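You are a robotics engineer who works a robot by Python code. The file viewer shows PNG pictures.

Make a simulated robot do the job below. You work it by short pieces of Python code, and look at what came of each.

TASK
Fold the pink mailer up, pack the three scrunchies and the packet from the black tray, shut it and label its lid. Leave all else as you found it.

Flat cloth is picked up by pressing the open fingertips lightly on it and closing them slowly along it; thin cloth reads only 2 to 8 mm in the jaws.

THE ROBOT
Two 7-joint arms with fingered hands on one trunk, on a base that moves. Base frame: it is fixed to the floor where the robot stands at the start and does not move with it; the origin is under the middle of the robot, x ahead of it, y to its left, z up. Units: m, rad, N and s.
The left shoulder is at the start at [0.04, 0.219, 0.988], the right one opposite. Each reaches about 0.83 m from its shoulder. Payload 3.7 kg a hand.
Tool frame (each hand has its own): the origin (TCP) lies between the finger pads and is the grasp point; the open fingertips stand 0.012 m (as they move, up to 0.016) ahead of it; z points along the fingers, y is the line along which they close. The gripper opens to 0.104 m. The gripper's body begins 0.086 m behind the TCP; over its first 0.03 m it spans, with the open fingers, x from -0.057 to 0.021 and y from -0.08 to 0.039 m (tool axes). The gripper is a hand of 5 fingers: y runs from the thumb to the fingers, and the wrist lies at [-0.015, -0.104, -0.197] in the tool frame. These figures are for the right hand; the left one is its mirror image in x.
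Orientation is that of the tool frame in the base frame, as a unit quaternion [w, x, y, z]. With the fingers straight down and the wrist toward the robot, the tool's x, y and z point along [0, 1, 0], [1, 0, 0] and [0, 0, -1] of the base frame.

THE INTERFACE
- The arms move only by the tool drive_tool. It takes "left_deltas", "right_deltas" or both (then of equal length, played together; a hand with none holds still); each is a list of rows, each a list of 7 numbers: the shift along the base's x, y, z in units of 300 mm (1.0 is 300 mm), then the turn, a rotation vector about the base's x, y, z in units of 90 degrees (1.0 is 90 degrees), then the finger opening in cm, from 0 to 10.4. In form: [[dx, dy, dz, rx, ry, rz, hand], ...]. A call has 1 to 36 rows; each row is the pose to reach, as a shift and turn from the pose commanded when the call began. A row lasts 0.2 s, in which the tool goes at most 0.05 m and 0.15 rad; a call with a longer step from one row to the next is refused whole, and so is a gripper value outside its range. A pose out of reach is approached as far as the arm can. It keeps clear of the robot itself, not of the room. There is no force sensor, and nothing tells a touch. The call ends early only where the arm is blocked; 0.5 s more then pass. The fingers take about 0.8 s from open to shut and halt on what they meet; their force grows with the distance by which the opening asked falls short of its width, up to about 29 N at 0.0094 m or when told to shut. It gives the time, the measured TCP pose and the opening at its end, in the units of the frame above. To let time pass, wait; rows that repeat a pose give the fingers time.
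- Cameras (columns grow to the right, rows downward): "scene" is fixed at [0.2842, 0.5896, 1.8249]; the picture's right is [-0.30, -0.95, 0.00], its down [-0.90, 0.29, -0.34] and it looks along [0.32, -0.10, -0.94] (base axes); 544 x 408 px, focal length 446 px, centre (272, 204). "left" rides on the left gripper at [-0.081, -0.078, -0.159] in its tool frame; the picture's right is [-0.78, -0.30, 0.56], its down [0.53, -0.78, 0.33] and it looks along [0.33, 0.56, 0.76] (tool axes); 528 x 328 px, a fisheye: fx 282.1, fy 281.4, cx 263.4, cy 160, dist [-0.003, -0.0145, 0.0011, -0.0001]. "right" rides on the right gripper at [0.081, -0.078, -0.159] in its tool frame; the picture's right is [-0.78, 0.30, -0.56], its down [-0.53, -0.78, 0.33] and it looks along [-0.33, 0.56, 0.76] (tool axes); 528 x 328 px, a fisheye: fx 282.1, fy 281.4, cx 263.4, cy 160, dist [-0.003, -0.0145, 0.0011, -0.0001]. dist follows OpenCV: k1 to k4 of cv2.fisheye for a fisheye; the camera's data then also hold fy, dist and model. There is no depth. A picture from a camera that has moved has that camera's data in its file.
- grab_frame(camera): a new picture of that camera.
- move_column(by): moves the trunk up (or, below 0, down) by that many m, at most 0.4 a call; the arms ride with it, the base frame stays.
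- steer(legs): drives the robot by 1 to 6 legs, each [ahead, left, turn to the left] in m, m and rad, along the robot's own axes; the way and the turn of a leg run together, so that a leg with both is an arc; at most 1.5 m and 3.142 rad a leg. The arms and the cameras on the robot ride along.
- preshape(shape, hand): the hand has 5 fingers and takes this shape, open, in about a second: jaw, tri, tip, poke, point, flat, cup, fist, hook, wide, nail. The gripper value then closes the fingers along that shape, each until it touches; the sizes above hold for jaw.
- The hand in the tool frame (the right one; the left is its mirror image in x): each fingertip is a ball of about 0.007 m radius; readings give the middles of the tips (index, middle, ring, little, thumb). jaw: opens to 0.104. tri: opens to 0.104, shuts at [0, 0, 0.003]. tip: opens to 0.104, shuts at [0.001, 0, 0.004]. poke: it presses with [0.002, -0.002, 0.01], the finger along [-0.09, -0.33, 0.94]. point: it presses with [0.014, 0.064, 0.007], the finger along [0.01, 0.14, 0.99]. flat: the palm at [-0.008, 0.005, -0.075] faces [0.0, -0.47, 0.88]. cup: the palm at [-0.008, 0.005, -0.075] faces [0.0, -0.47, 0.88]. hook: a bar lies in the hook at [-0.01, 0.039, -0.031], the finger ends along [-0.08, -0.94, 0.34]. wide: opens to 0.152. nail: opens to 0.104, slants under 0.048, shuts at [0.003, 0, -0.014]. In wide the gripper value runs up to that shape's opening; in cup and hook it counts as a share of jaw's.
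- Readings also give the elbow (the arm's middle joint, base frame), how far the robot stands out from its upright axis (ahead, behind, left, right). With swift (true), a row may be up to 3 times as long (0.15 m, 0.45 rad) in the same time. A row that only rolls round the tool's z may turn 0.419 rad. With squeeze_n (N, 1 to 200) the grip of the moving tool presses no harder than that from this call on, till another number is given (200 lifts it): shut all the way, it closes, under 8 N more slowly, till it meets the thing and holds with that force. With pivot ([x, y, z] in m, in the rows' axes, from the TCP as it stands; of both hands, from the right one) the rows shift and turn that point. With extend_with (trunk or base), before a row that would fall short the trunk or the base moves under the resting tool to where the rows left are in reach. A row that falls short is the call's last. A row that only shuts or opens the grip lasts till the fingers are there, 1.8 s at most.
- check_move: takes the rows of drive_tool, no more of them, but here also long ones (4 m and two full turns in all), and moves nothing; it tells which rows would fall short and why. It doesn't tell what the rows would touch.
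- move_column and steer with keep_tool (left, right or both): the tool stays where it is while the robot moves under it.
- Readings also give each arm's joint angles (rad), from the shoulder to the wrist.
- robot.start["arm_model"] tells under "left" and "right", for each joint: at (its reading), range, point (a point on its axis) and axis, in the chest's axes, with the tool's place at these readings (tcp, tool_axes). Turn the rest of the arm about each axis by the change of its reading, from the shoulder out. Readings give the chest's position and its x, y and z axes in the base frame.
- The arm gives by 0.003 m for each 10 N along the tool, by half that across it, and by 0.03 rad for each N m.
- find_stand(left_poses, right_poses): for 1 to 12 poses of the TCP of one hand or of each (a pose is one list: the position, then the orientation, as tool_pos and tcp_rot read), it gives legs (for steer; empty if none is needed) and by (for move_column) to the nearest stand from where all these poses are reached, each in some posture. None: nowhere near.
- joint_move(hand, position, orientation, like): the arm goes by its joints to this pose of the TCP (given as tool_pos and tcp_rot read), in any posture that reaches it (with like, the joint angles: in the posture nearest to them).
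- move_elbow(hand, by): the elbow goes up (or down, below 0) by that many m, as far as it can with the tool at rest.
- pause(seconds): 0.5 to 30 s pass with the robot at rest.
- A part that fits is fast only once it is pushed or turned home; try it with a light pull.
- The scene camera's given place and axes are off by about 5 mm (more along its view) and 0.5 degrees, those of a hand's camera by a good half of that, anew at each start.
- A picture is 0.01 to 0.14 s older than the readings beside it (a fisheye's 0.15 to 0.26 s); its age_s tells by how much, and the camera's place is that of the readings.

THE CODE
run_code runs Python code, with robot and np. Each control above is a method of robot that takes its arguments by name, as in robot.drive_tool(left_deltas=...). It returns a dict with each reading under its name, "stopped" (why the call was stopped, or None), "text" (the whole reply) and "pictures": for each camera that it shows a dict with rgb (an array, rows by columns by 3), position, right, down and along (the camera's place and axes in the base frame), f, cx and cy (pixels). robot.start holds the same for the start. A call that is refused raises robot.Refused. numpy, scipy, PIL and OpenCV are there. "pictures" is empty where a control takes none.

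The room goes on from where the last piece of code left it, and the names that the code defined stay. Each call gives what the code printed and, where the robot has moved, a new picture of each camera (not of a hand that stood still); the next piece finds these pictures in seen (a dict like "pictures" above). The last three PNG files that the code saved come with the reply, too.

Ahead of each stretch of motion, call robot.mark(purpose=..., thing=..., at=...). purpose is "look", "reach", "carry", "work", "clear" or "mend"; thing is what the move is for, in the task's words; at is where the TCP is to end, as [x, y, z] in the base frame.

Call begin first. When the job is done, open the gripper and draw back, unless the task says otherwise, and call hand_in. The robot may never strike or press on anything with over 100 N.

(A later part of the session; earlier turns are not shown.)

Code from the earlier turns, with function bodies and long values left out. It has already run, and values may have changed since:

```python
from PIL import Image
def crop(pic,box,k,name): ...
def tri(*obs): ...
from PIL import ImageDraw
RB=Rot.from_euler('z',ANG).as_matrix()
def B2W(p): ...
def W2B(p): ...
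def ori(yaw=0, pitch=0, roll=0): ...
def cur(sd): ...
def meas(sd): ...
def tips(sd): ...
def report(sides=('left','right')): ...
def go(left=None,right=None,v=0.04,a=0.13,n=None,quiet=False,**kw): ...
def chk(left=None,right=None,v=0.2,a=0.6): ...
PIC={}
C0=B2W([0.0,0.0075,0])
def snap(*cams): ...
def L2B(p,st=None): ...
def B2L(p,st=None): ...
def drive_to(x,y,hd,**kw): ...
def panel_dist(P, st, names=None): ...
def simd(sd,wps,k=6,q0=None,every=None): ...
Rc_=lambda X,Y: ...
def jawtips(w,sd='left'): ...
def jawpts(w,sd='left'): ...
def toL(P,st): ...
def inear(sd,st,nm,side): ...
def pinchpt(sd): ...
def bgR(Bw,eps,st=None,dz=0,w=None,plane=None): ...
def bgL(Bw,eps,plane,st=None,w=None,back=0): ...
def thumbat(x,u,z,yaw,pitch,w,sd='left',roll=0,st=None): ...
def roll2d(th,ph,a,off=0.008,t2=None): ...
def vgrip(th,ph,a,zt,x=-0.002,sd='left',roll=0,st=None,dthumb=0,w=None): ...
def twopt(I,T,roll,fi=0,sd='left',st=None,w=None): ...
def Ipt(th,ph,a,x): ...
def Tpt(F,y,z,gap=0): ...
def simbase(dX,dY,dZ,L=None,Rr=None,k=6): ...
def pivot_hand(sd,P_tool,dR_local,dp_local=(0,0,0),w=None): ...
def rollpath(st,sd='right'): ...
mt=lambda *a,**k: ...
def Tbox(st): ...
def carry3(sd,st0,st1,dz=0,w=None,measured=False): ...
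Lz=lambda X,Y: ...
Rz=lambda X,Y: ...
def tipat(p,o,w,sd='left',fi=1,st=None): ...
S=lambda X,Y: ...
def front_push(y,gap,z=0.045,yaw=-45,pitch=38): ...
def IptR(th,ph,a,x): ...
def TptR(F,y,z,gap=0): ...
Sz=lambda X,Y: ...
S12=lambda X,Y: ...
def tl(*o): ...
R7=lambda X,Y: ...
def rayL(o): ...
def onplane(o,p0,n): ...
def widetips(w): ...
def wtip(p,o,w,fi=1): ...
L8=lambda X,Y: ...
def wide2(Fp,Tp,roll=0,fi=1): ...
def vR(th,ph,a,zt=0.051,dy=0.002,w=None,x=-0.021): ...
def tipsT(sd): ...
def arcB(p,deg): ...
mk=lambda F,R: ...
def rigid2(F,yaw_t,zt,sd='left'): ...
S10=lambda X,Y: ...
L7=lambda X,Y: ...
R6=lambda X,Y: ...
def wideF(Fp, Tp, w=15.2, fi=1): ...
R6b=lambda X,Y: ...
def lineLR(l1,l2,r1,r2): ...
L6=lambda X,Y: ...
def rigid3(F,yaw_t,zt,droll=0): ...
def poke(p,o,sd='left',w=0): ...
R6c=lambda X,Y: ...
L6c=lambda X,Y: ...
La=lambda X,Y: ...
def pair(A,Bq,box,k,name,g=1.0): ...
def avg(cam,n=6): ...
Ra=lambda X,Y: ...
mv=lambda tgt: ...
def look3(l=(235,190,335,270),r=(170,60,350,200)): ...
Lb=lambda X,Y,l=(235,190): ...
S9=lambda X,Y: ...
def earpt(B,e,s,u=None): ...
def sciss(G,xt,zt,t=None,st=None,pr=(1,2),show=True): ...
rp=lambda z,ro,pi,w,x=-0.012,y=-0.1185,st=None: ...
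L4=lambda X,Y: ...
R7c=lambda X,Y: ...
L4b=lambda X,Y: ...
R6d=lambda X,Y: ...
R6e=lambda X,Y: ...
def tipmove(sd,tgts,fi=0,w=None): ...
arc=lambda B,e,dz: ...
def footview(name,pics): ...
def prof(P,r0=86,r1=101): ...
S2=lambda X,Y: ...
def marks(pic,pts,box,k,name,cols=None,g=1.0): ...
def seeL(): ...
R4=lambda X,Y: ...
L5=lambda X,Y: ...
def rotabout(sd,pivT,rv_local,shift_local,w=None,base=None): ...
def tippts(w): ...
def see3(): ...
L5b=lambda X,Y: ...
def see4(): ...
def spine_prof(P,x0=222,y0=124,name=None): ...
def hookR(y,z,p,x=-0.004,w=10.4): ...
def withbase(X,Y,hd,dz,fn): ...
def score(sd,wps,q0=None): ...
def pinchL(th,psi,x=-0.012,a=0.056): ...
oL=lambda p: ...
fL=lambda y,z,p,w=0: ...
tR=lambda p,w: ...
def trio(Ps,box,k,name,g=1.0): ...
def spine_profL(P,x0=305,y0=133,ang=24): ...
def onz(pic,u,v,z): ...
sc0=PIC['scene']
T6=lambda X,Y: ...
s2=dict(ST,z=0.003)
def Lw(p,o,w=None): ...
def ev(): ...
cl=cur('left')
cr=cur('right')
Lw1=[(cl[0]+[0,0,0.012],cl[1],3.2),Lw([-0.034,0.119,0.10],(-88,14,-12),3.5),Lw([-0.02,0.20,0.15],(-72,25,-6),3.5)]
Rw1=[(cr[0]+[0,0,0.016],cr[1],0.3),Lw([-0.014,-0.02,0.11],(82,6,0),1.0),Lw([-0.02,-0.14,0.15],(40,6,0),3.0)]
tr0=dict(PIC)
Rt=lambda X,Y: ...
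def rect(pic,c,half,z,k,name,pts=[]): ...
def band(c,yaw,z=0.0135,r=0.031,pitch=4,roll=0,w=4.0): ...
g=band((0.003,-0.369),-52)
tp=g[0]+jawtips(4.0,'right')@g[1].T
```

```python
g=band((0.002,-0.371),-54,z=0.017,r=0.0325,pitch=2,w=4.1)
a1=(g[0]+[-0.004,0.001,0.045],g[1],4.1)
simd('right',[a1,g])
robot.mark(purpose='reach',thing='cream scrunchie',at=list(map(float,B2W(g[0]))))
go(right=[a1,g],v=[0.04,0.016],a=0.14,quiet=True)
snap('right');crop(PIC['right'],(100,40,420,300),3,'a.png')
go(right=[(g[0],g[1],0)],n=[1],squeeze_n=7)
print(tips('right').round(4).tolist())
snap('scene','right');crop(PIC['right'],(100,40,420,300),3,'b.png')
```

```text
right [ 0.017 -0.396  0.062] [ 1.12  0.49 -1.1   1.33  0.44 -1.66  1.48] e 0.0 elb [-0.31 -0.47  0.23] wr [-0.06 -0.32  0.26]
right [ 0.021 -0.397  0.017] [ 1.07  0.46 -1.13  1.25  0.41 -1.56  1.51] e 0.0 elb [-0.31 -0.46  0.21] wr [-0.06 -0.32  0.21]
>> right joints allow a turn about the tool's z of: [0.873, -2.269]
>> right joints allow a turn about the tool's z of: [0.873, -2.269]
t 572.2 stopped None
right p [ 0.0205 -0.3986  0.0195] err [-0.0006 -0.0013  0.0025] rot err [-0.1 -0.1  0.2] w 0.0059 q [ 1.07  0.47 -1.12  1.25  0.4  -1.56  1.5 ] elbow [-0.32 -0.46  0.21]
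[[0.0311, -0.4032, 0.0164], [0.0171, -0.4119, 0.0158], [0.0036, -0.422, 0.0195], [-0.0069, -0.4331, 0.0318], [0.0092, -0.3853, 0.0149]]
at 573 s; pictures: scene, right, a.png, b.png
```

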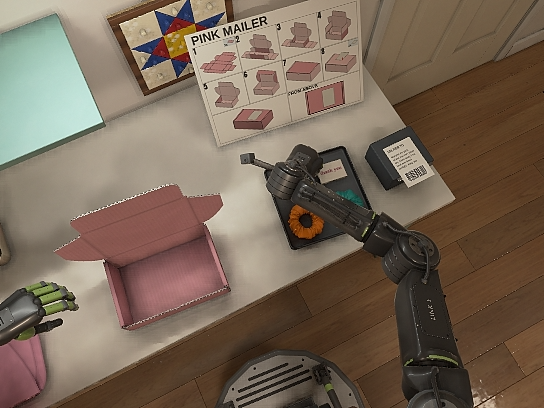

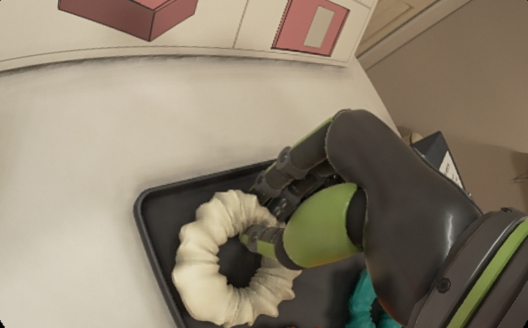

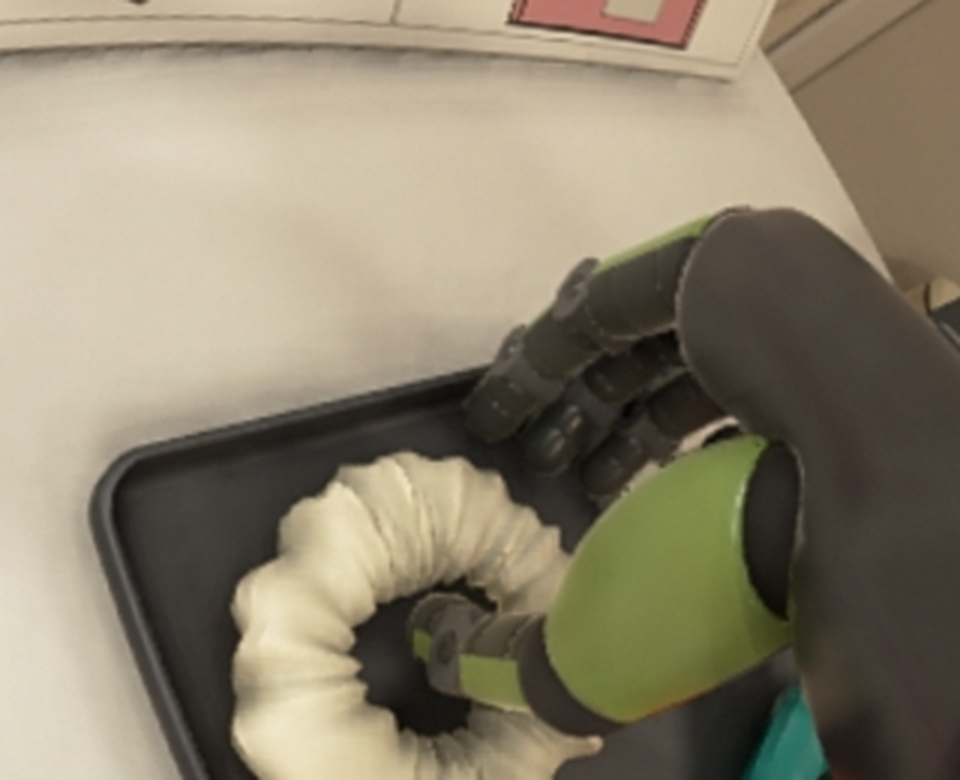

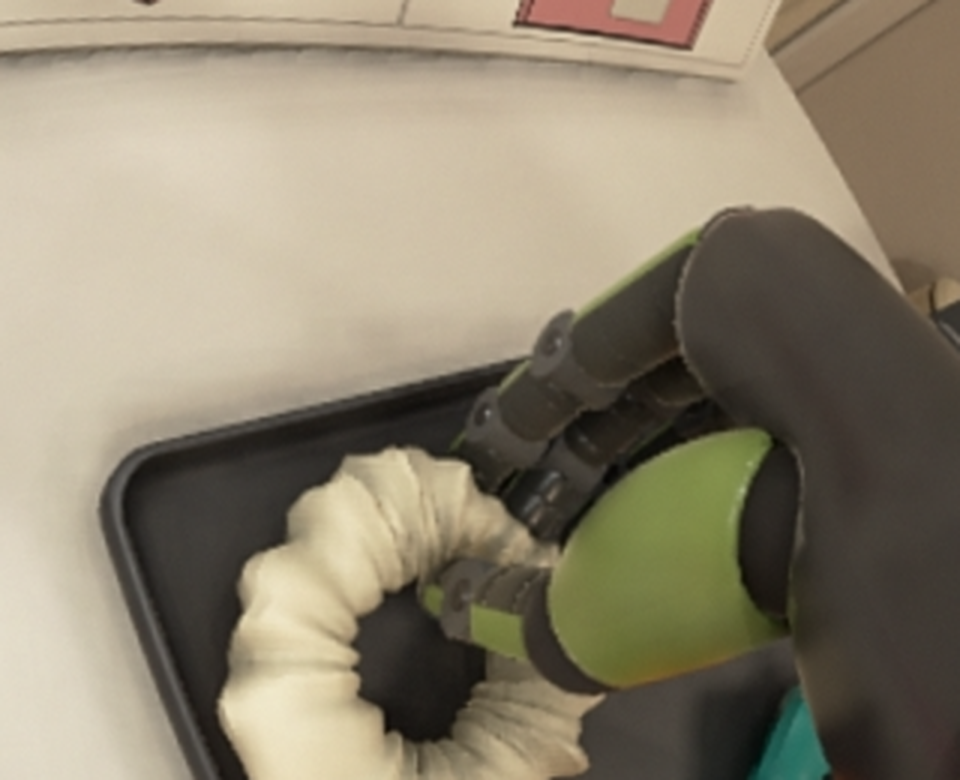

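```python
cr=cur('right')
PA=Lw([0.018,0.05,0.018],(0,2,0),0)
robot.mark(purpose='carry',thing='cream scrunchie',at=list(map(float,B2W(PA[0]))))
go(right=[(cr[0]+[-0.002,0.002,0.035],cr[1],0),([-0.045,-0.30,0.15],(-32,2,0),0)],v=[0.018,0.04],a=0.13)
print(tips('right').round(4).tolist())
snap('scene','left','right');crop(PIC['right'],(0,0,528,328),2,'a.png');crop(PIC['left'],(220,0,380,120),6,'b.png')
```

```text
>> right joints allow a turn about the tool's z of: [2.094, -2.967]
t 575.1 stopped None
right p [-0.0434 -0.3006  0.1509] err [ 0.0016 -0.0006  0.0009] rot err [0.1 0.1 0.1] w 0.0 q [ 1.18  0.52 -1.05  1.78  0.57 -1.85  1.34] elbow [-0.31 -0.48  0.24]
[[-0.0341, -0.2996, 0.1458], [-0.046, -0.3122, 0.1456], [-0.0579, -0.3248, 0.1511], [-0.0641, -0.337, 0.1627], [-0.0536, -0.2926, 0.1466]]
at 575 s; pictures: scene, right, a.png, b.png
```

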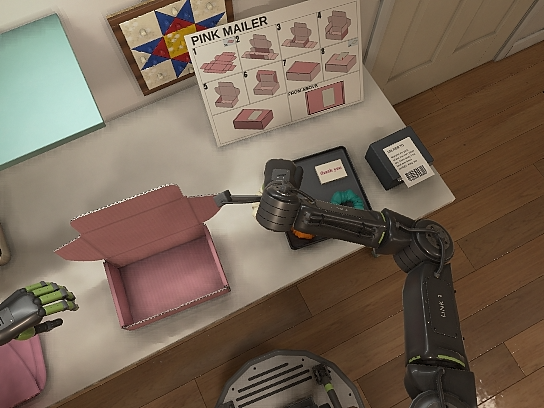

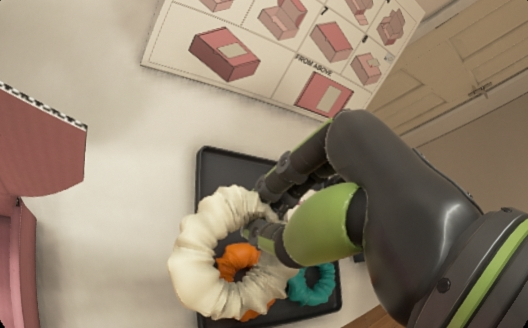

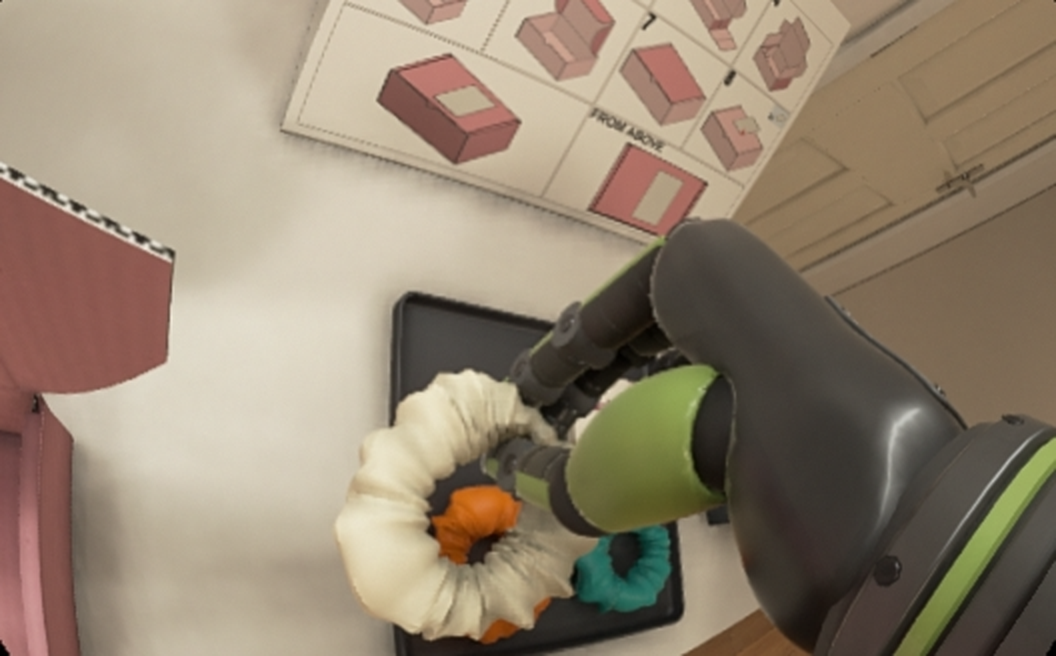

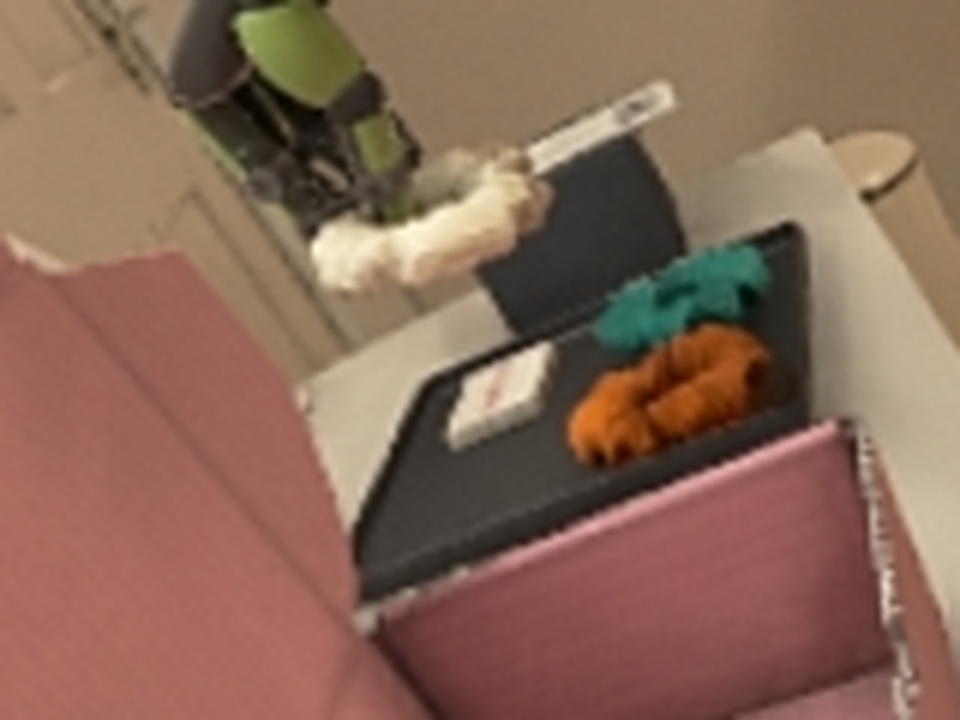

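```python
pm,Rm=meas('right');q=onz(*Rc_(478,512),pm[2]-0.002);print('ring centre in tool',(Rm.T@(q-pm)).round(4))
PA=Lw([0.016,0.053,0.0195],(8,4,0),0)
W=[Lw([-0.002,-0.14,0.15],(-2,4,0),0),Lw([0.010,0.02,0.135],(8,4,0),0),Lw([0.015,0.05,0.09],(8,4,0),0),PA]
simd('right',W);chk(right=W)
Pp,Rd=jawpts(3.5,'right');print(panel_dist(B2L(PA[0]+Pp@PA[1].T),s2,['B','F','lid','iL','iR']),Rd)
go(right=W,v=[0.048,0.045,0.03,0.02],a=0.14)
snap('scene','left','right');crop(PIC['right'],(0,0,528,328),2,'a.png');crop(PIC['left'],(0,0,528,328),2,'b.png')
```

```text
ring centre in tool [ 0.0029 -0.0354  0.0009]
right [-0.104 -0.141  0.15 ] [ 1.19  0.28 -1.18  1.95  0.55 -1.87  1.32] e 0.0 elb [-0.28 -0.41  0.23] wr [-0.22 -0.14  0.34]
right [-0.076  0.017  0.135] [ 1.24 -0.13 -1.28  1.49  0.5  -1.66  1.24] e 0.0 elb [-0.26 -0.28  0.25] wr [-0.19 -0.    0.32]
right [-0.068  0.046  0.09 ] [ 1.19 -0.22 -1.35  1.32  0.44 -1.55  1.26] e 0.0 elb [-0.26 -0.25  0.23] wr [-0.18  0.03  0.28]
right [-0.066  0.049  0.019] [ 1.09 -0.22 -1.44  1.22  0.36 -1.41  1.3 ] e 0.0 elb [-0.28 -0.25  0.2 ] wr [-0.18  0.03  0.21]
every row is in reach
right fingertips at the last pose, as now bent (base frame): [[0.556, 0.825, 0.773], [0.556, 0.808, 0.773], [0.555, 0.79, 0.778], [0.559, 0.777, 0.79], [0.537, 0.816, 0.773]]
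{'F': (0.047, 32), 'B': (0.016, 18), 'lid': (0.023, 18), 'iL': (0.046, 4), 'iR': (0.126, 26)} [0.007 0.008 0.008 0.009 0.009 0.01  0.011 0.007 0.008 0.008 0.009 0.009 0.01  0.011 0.007 0.008 0.008 0.009 0.009 0.01  0.011 0.007 0.008 0.008
 0.009 0.009 0.01  0.011 0.007 0.009 0.01  0.014 0.018 0.018 0.025 0.028 0.035 0.05  0.022]
>> right joints allow a turn about the tool's z of: [0.349, -1.92]
t 578.3 stopped None
right p [-0.0685  0.0486  0.0173] err [-0.002  -0.0004 -0.0022] rot err [ 0.2  0.2 -0.1] w 0.0 q [ 1.23 -0.2  -1.62  1.25  0.53 -1.35  1.45] elbow [-0.26 -0.25  0.24]
at 578 s; pictures: scene, right, a.png, b.png
```

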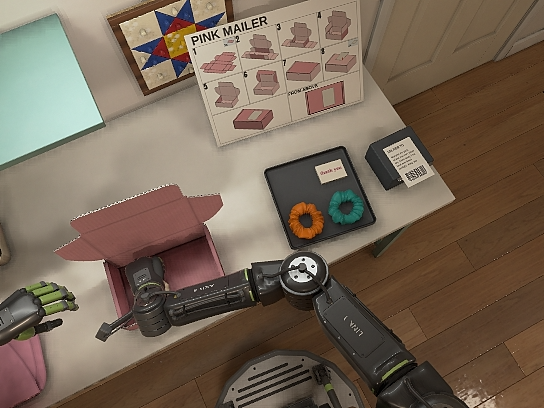

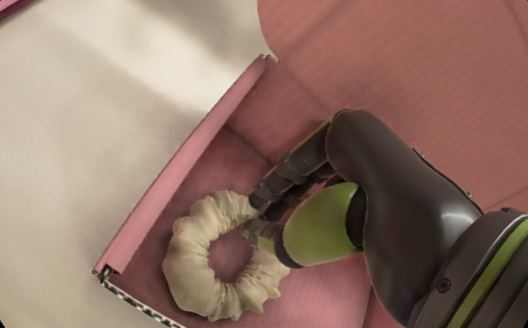

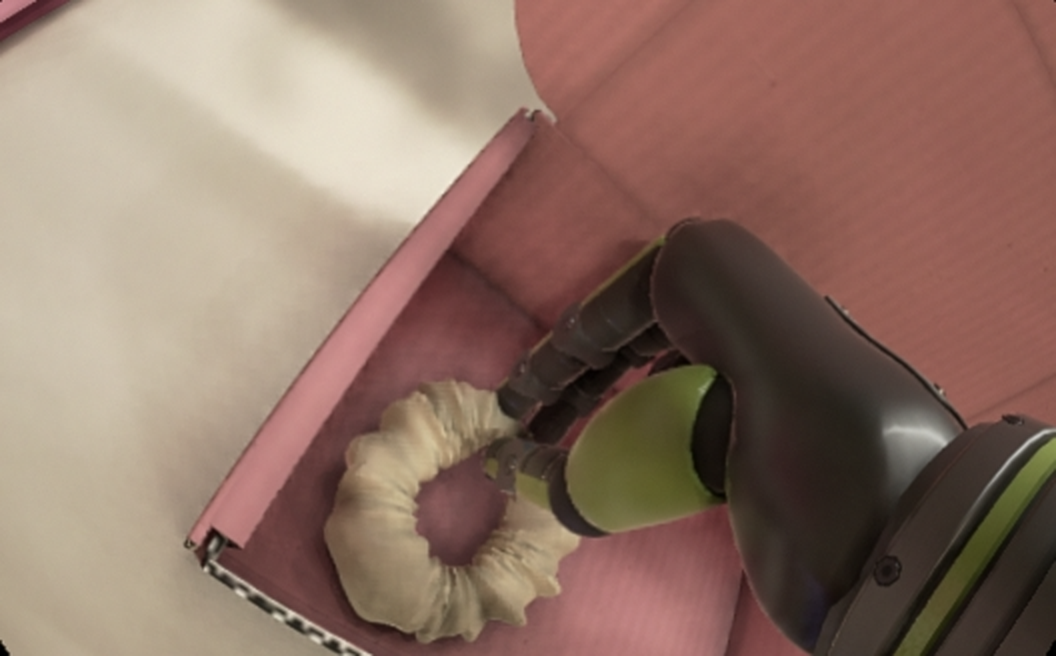

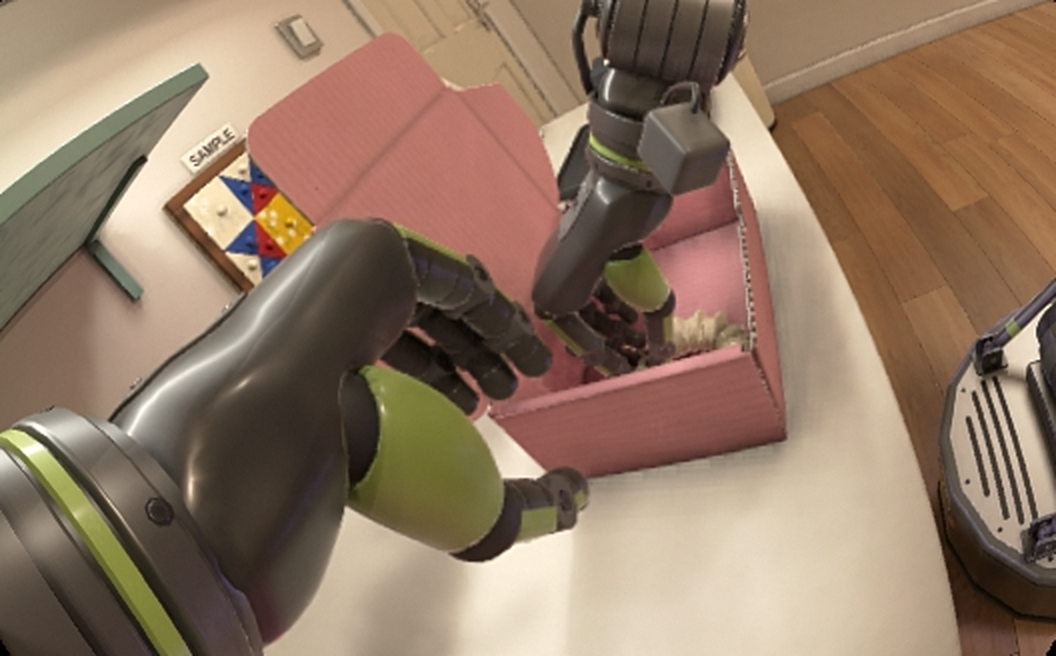

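```python
for nm,p,z in (('centre',(462,512),0.015),('near',(375,622),0.015),('near2',(430,642),0.015),('left',(327,520),0.015),('left2',(348,450),0.015),('BL floor',(452,250),0.004),('F top',(300,627),0.078),('iL top front',(243,547),0.078),('iL top back',(533,130),0.078)):
    print(nm,B2L(onz(*Rc_(*p),z)).round(4))
```

```text
centre [-0.0234  0.0558  0.015 ]
near [-0.0672  0.064   0.015 ]
near2 [-0.0644  0.0463  0.015 ]
left [-0.0493  0.0903  0.015 ]
left2 [-0.0284  0.0959  0.015 ]
BL floor [0.0668 0.1049 0.004 ]
F top [-0.0814  0.0969  0.078 ]
iL top front [-0.0755  0.111   0.078 ]
iL top back [0.0563 0.1145 0.078 ]
at 578 s; pictures: none, as the robot has not moved
```

```python
cr=cur('right')
def leave_box(cr,w=3.2):
    pl=B2L(cr[0])
    return [(cr[0],cr[1],w),(L2B([pl[0]-0.004,pl[1],max(0.07,pl[2]+0.03)]),cr[1],w+0.2),(L2B([pl[0]-0.012,pl[1]-0.04,0.115]),cr[1],3.8)]
robot.mark(purpose='clear',thing='cream scrunchie',at=list(map(float,B2W(L2B([0.004,0.013,0.115])))))
go(right=leave_box(cr),v=[0.02,0.022,0.04],n=[2,0,0],quiet=True)
g=band((-0.105,-0.356),-4,z=0.017,r=0.034,pitch=4,w=4.2)
W=[Lw([0.0,-0.16,0.115],(4,4,0),4.2),(g[0]+[0,0.012,0.055],g[1],4.2),(g[0]+[0,0,0.03],g[1],4.2),g]
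robot.mark(purpose='reach',thing='orange scrunchie',at=list(map(float,B2W(g[0]))))
go(right=W,v=[0.048,0.048,0.03,0.016],a=0.14)
snap('scene','right');crop(PIC['right'],(100,60,420,320),3,'a.png');crop(PIC['scene'],(20,130,400,360),3,'c.png')
```

```text
>> right joints allow a turn about the tool's z of: [0.873, -2.269]
>> right joints allow a turn about the tool's z of: [2.269, -0.698]
t 583.9 stopped None
right p [-0.0714 -0.3603  0.0183] err [-0.0003 -0.002   0.0013] rot err [ 0.2  0.1 -0.1] w 0.0419 q [ 1.18  0.93 -1.51  1.86  0.61 -1.01  1.17] elbow [-0.39 -0.57  0.27]
at 584 s; pictures: scene, right, a.png, c.png
```

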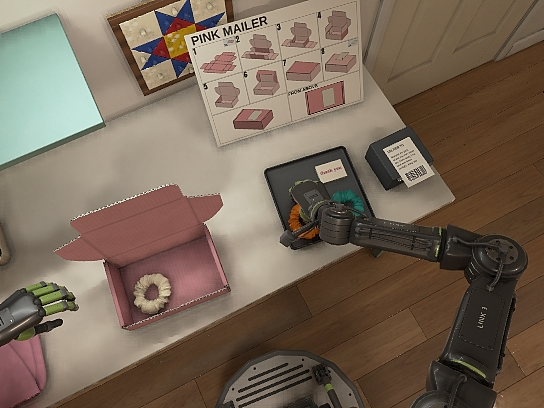

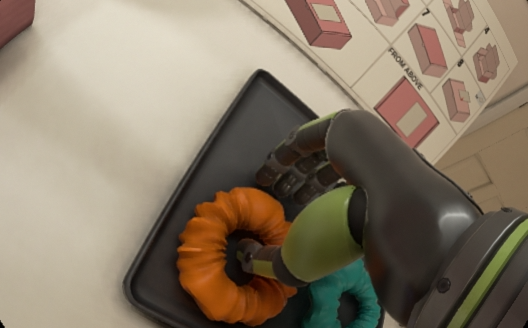

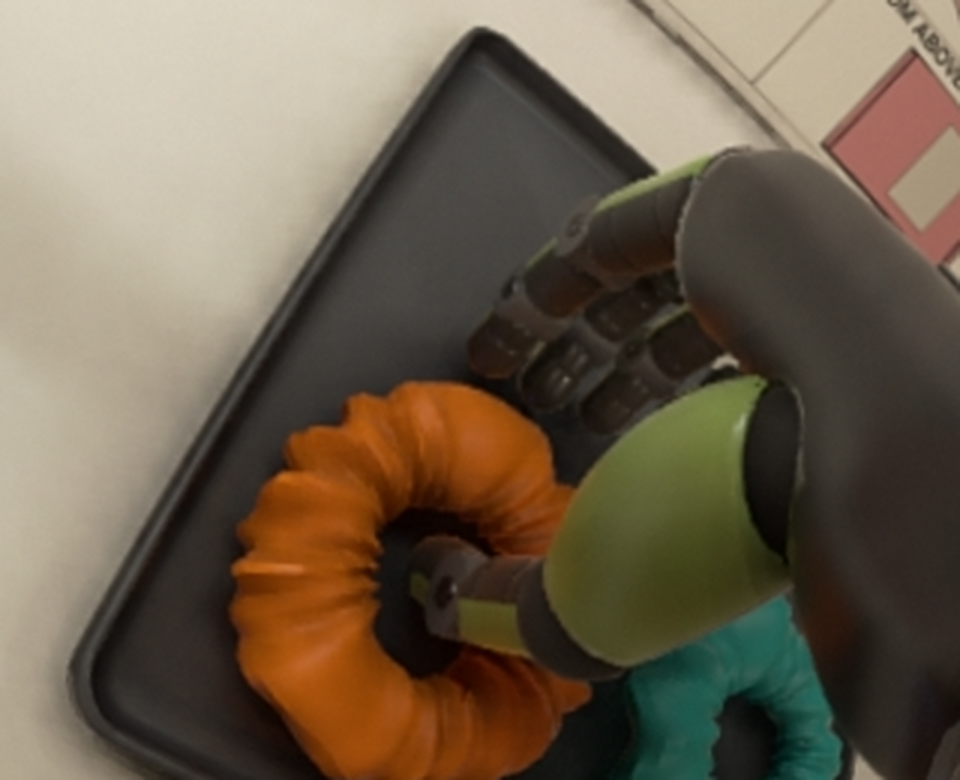

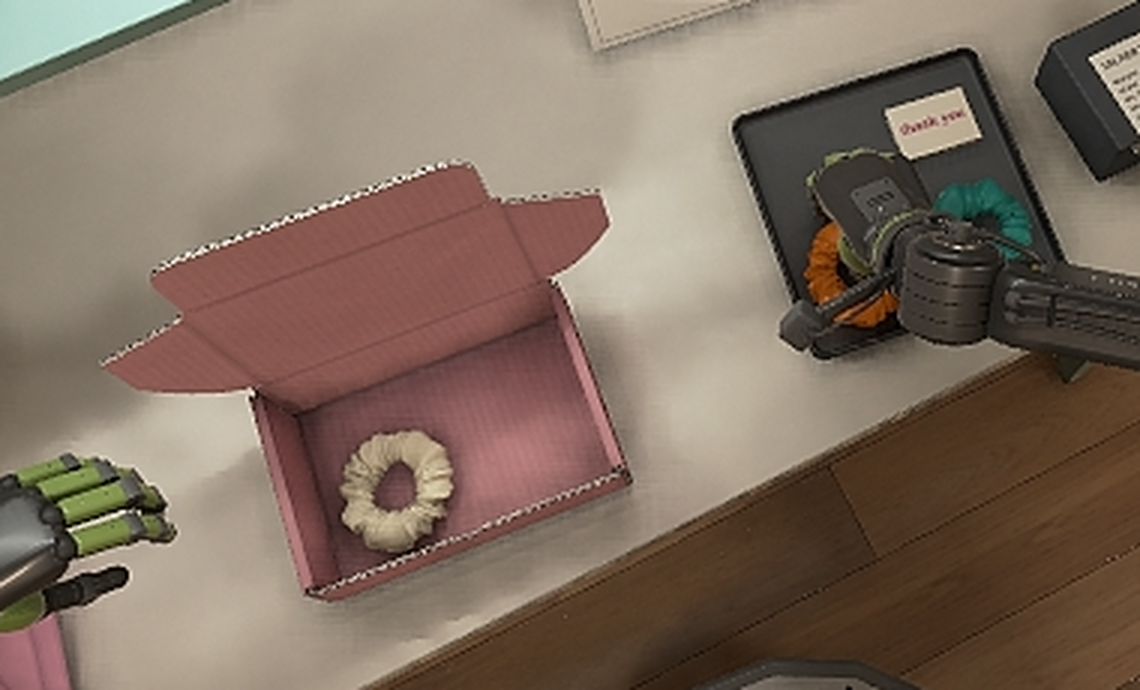

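```python
cr=cur('right')
go(right=[(cr[0],cr[1],0)],n=[1],squeeze_n=7,quiet=True)
PB=Lw([0.020,-0.046,0.0215],(2,8,0),0)
robot.mark(purpose='carry',thing='orange scrunchie',at=list(map(float,B2W(PB[0]))))
W=[(cr[0]+[0,0,0.002],cr[1],0),(cr[0]+[0,0.003,0.04],cr[1],0),Lw([0.025,-0.25,0.125],(2,6,0),0)]
go(right=W,v=[0.01,0.02,0.04],n=[1,0,0])
snap('scene','left','right');crop(PIC['right'],(0,0,528,328),2,'a.png');crop(PIC['left'],(220,0,380,120),6,'b.png')
```

```text
>> right joints allow a turn about the tool's z of: [2.269, -0.698]
>> right joints allow a turn about the tool's z of: [1.92, -3.84]
t 587.2 stopped None
right p [-0.0892 -0.253   0.1227] err [-0.0006  0.0003 -0.0023] rot err [-0.1  0.3 -0.3] w 0.0 q [ 1.38  0.72 -1.47  2.06  0.71 -1.42  1.33] elbow [-0.33 -0.53  0.3 ]
at 587 s; pictures: scene, right, a.png, b.png
```

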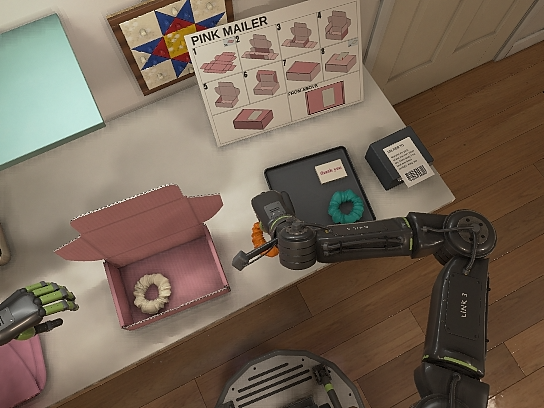

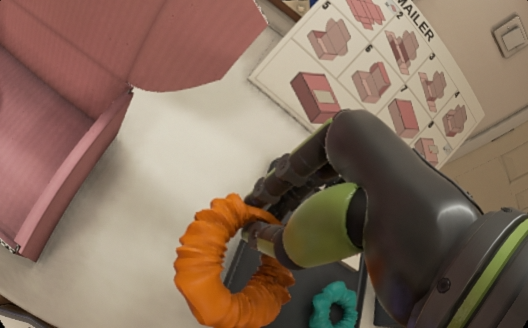

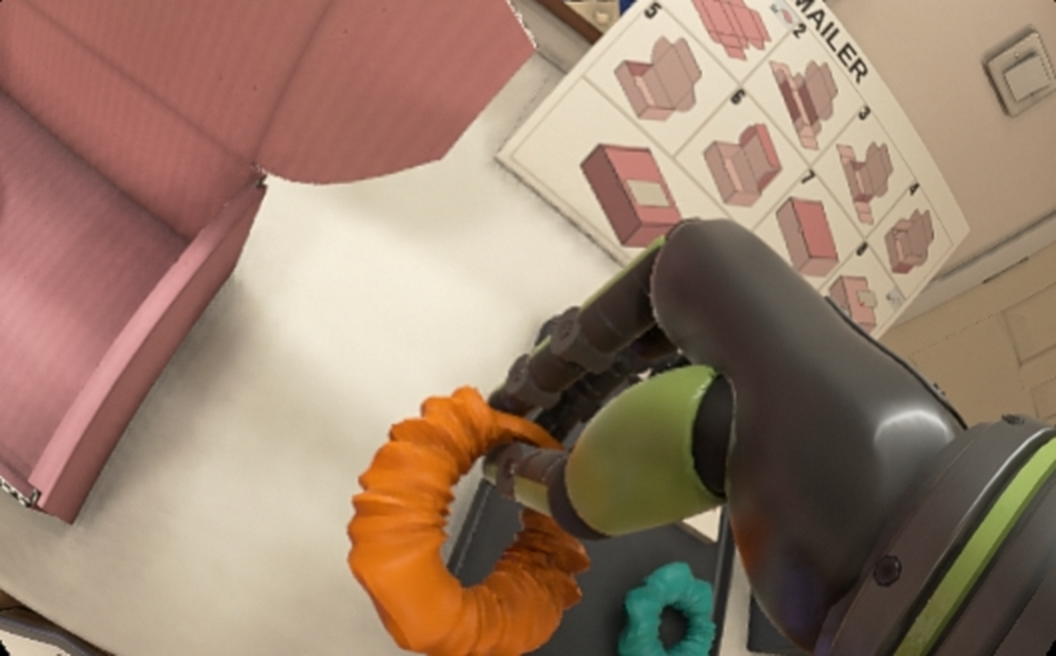

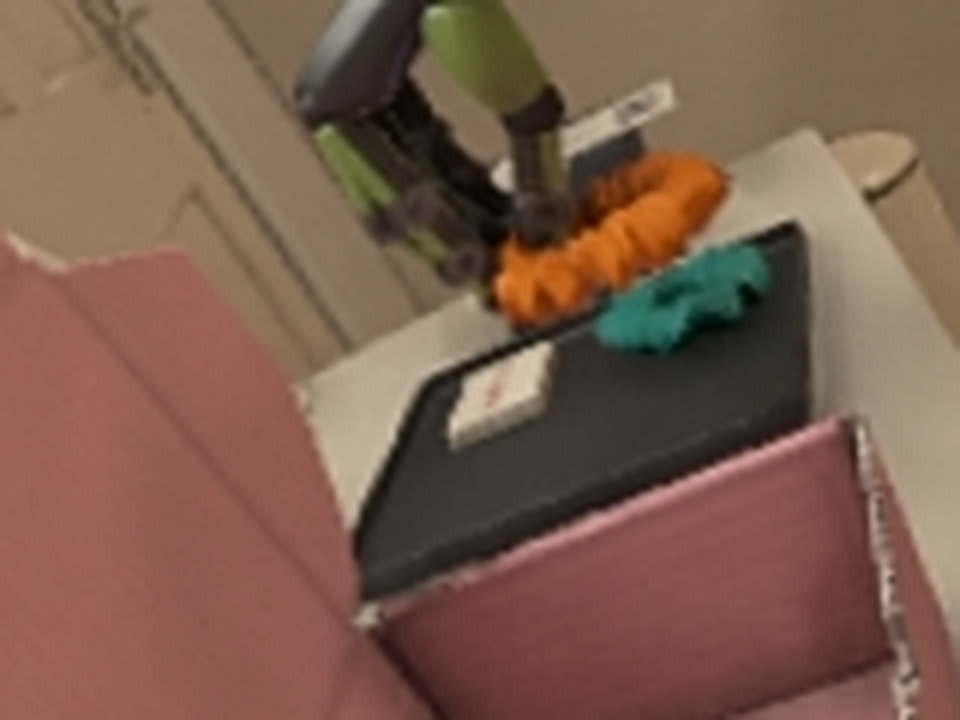

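```python
pm,Rm=meas('right')
for p in ((492,530),(420,656),(350,540)):
    q=onz(*Rc_(*p),pm[2]-0.002);print((Rm.T@(q-pm)).round(4))
PB=Lw([0.021,-0.044,0.021],(2,9,0),0)
Pp,Rd=jawpts(3.3,'right');print(panel_dist(B2L(PB[0]+Pp@PB[1].T),s2,['B','F','lid','iL','iR']))
W=[Lw([0.021,-0.07,0.125],(2,8,0),0),Lw([0.021,-0.045,0.09],(2,9,0),0),PB]
go(right=W,v=[0.046,0.025,0.02],a=0.14)
snap('scene','left','right');crop(PIC['right'],(0,0,528,328),2,'a.png');crop(PIC['left'],(200,40,420,260),4,'b.png')
```

```text
[-0.0023 -0.0388 -0.0019]
[ 0.0082 -0.0849 -0.0066]
[ 0.0397 -0.0611 -0.0043]
{'F': (0.045, 32), 'B': (0.018, 18), 'lid': (0.021, 18), 'iL': (0.118, 38), 'iR': (0.026, 25)}
>> right joints allow a turn about the tool's z of: [1.222, -1.222]
t 589.7 stopped None
right p [-0.0709 -0.0475  0.0202] err [ 0.0005  0.0004 -0.0008] rot err [ 0.1 -0.1 -0.2] w 0.0 q [ 1.22  0.07 -1.65  1.58  0.41 -1.46  1.6 ] elbow [-0.26 -0.34  0.23]
at 590 s; pictures: scene, right, a.png, b.png
```

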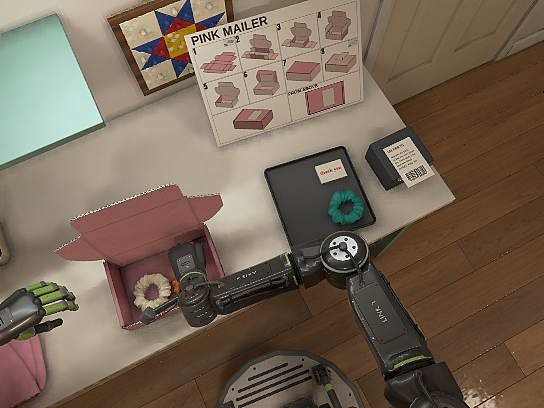

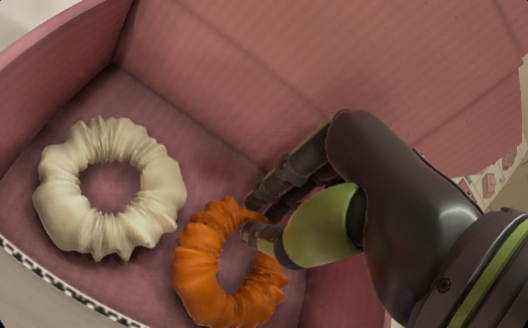

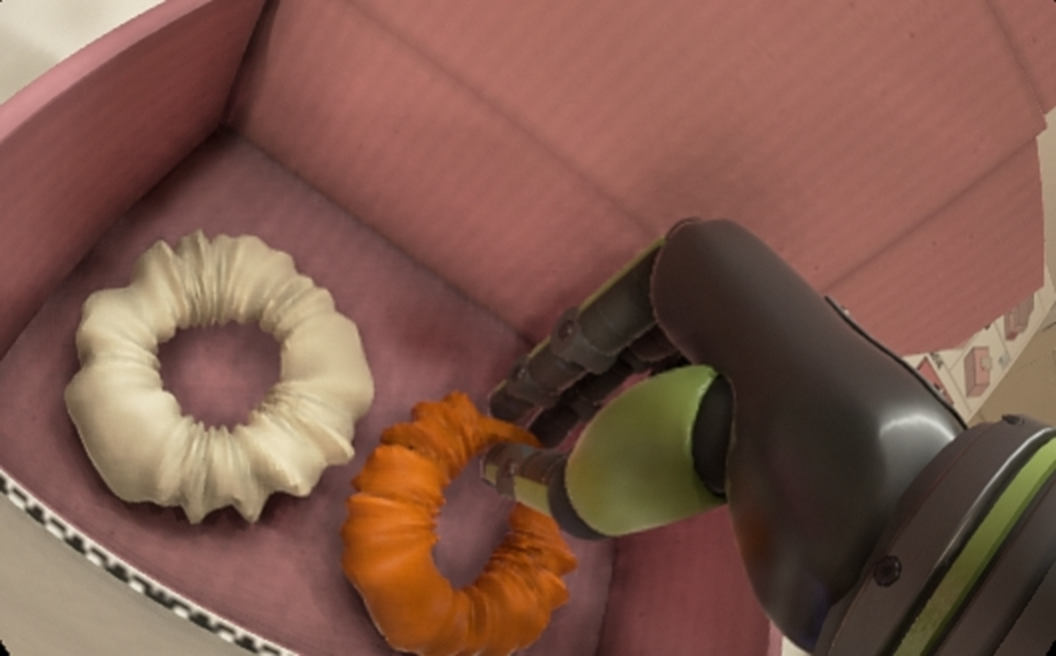

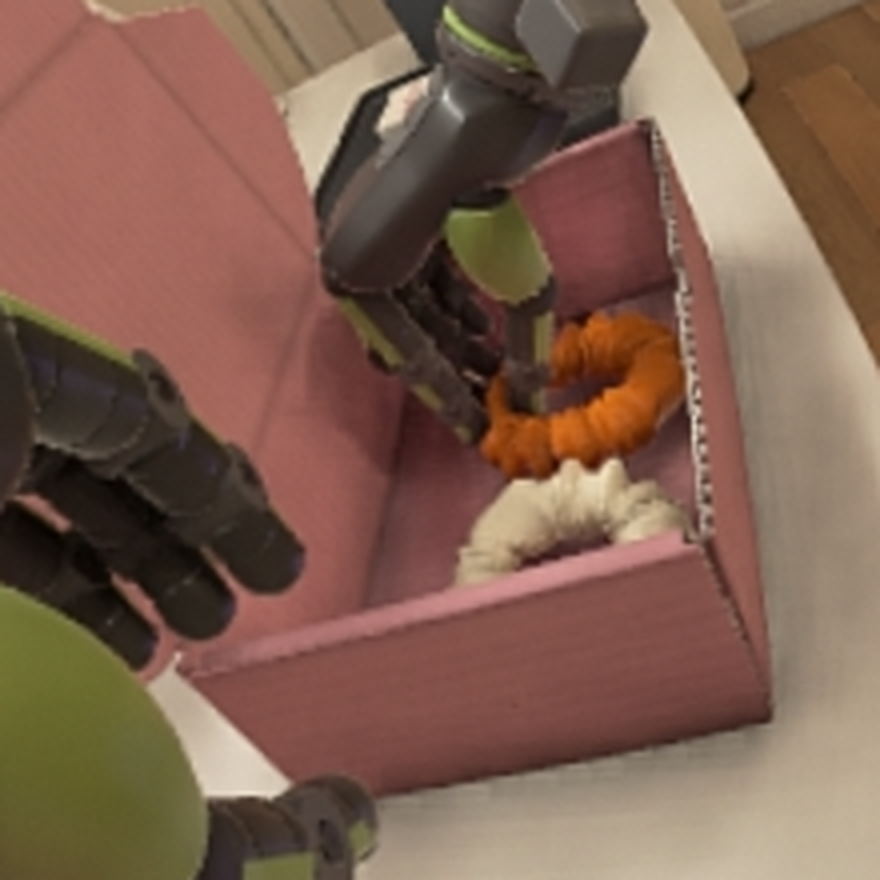

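```python
cr=cur('right')
robot.mark(purpose='clear',thing='orange scrunchie',at=list(map(float,B2W(L2B([0.009,-0.085,0.115])))))
pl=B2L(cr[0])
go(right=[(cr[0],cr[1],3.2),(L2B([pl[0]-0.004,pl[1],0.075]),cr[1],3.4),(L2B([pl[0]-0.006,pl[1]-0.015,0.11]),cr[1],3.8)],v=[0.02,0.022,0.04],n=[2,0,0],quiet=True)
g=band((-0.119,-0.462),-6,z=0.017,r=0.0325,pitch=4,w=4.1)
W=[Lw([0.015,-0.2,0.115],(2,6,0),4.1),(g[0]+[0,0.015,0.058],g[1],4.1),(g[0]+[0,0,0.03],g[1],4.1),g]
robot.mark(purpose='reach',thing='teal scrunchie',at=list(map(float,B2W(g[0]))))
go(right=W,v=[0.048,0.048,0.03,0.016],a=0.14)
snap('scene','right');crop(PIC['right'],(100,60,420,320),3,'a.png');crop(PIC['scene'],(20,130,400,360),3,'c.png')
```

```text
>> right joints allow a turn about the tool's z of: [1.745, -3.142]
>> right joints allow a turn about the tool's z of: [2.618, -0.349]
t 595.3 stopped None
right p [-0.0882 -0.4664  0.0186] err [-0.0015 -0.001   0.0016] rot err [ 0.2  0.1 -0.1] w 0.0413 q [ 1.18  1.17 -1.52  1.8   0.74 -0.8   0.99] elbow [-0.45 -0.61  0.29]
at 595 s; pictures: scene, right, a.png, c.png
```

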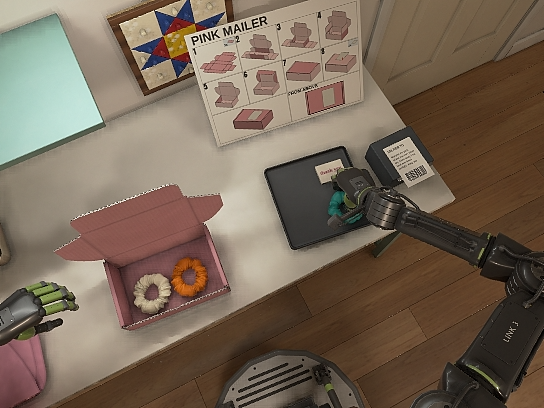

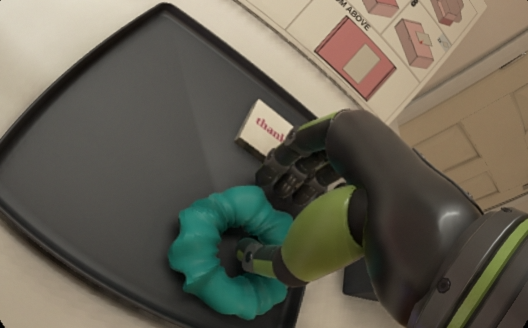

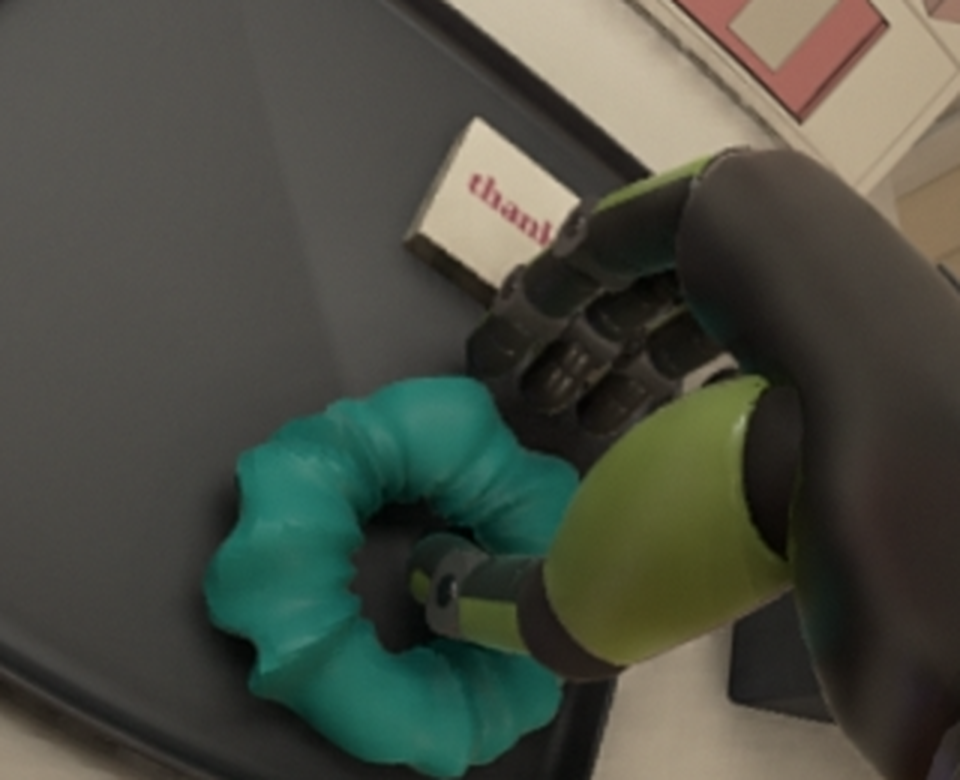

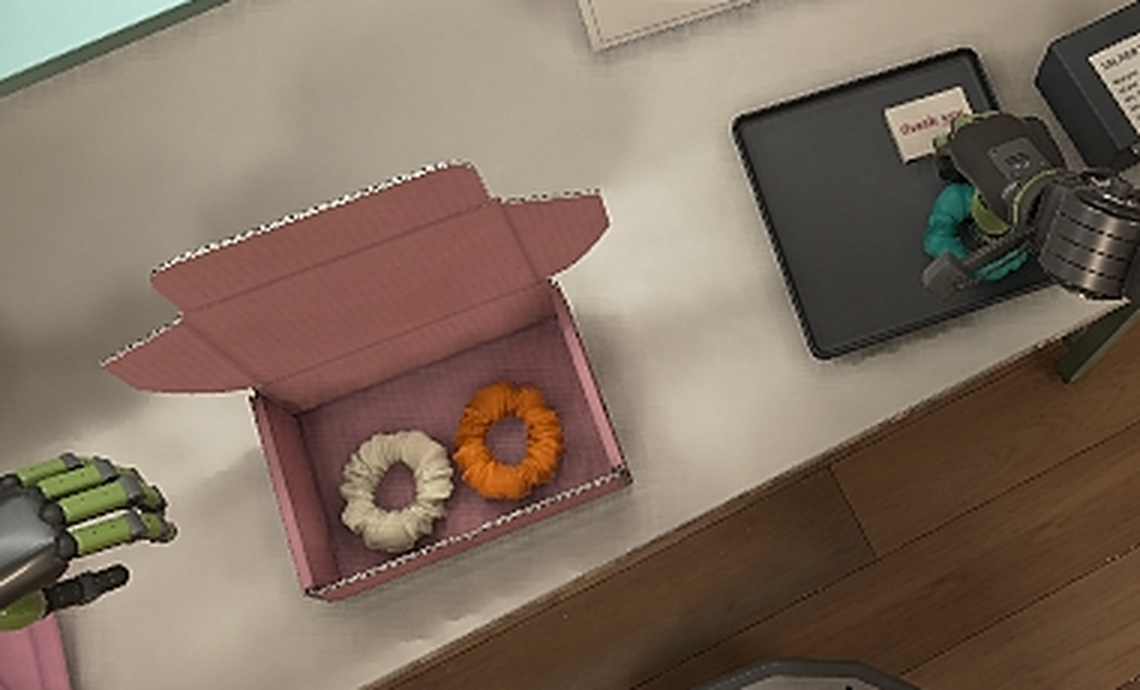

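```python
pk_view=dict(PIC)
cr=cur('right')
go(right=[(cr[0],cr[1],0)],n=[1],squeeze_n=7,quiet=True)
PC=Lw([0.023,-0.036,0.047],(2,6,0),0)
robot.mark(purpose='carry',thing='teal scrunchie',at=list(map(float,B2W(PC[0]))))
W=[(cr[0]+[0,0,0.002],cr[1],0),(cr[0]+[0,0.004,0.045],cr[1],0),Lw([0.025,-0.27,0.122],(2,6,0),0),Lw([0.022,-0.06,0.125],(2,6,0),0),Lw([0.023,-0.037,0.095],(2,6,0),0),PC]
Pp,Rd=jawpts(3.3,'right');print(panel_dist(B2L(PC[0]+Pp@PC[1].T),s2,['B','F','lid','iL','iR']))
go(right=W,v=[0.01,0.022,0.045,0.046,0.025,0.018],n=[1,0,0,0,0,0])
snap('scene','left','right');crop(PIC['right'],(0,0,528,328),2,'a.png');crop(PIC['left'],(200,40,420,260),4,'b.png')
```

```text
>> right joints allow a turn about the tool's z of: [2.618, -0.349]
{'F': (0.058, 31), 'B': (0.021, 17), 'lid': (0.016, 18), 'iL': (0.137, 38), 'iR': (0.035, 23)}
>> right joints allow a turn about the tool's z of: [1.222, -2.443]
t 600.9 stopped None
right p [-0.0682 -0.0402  0.0467] err [ 0.0004 -0.     -0.0003] rot err [ 0.1 -0.1 -0.1] w 0.0 q [ 1.28  0.05 -1.61  1.57  0.53 -1.48  1.55] elbow [-0.26 -0.33  0.26]
at 601 s; pictures: scene, right, a.png, b.png
```

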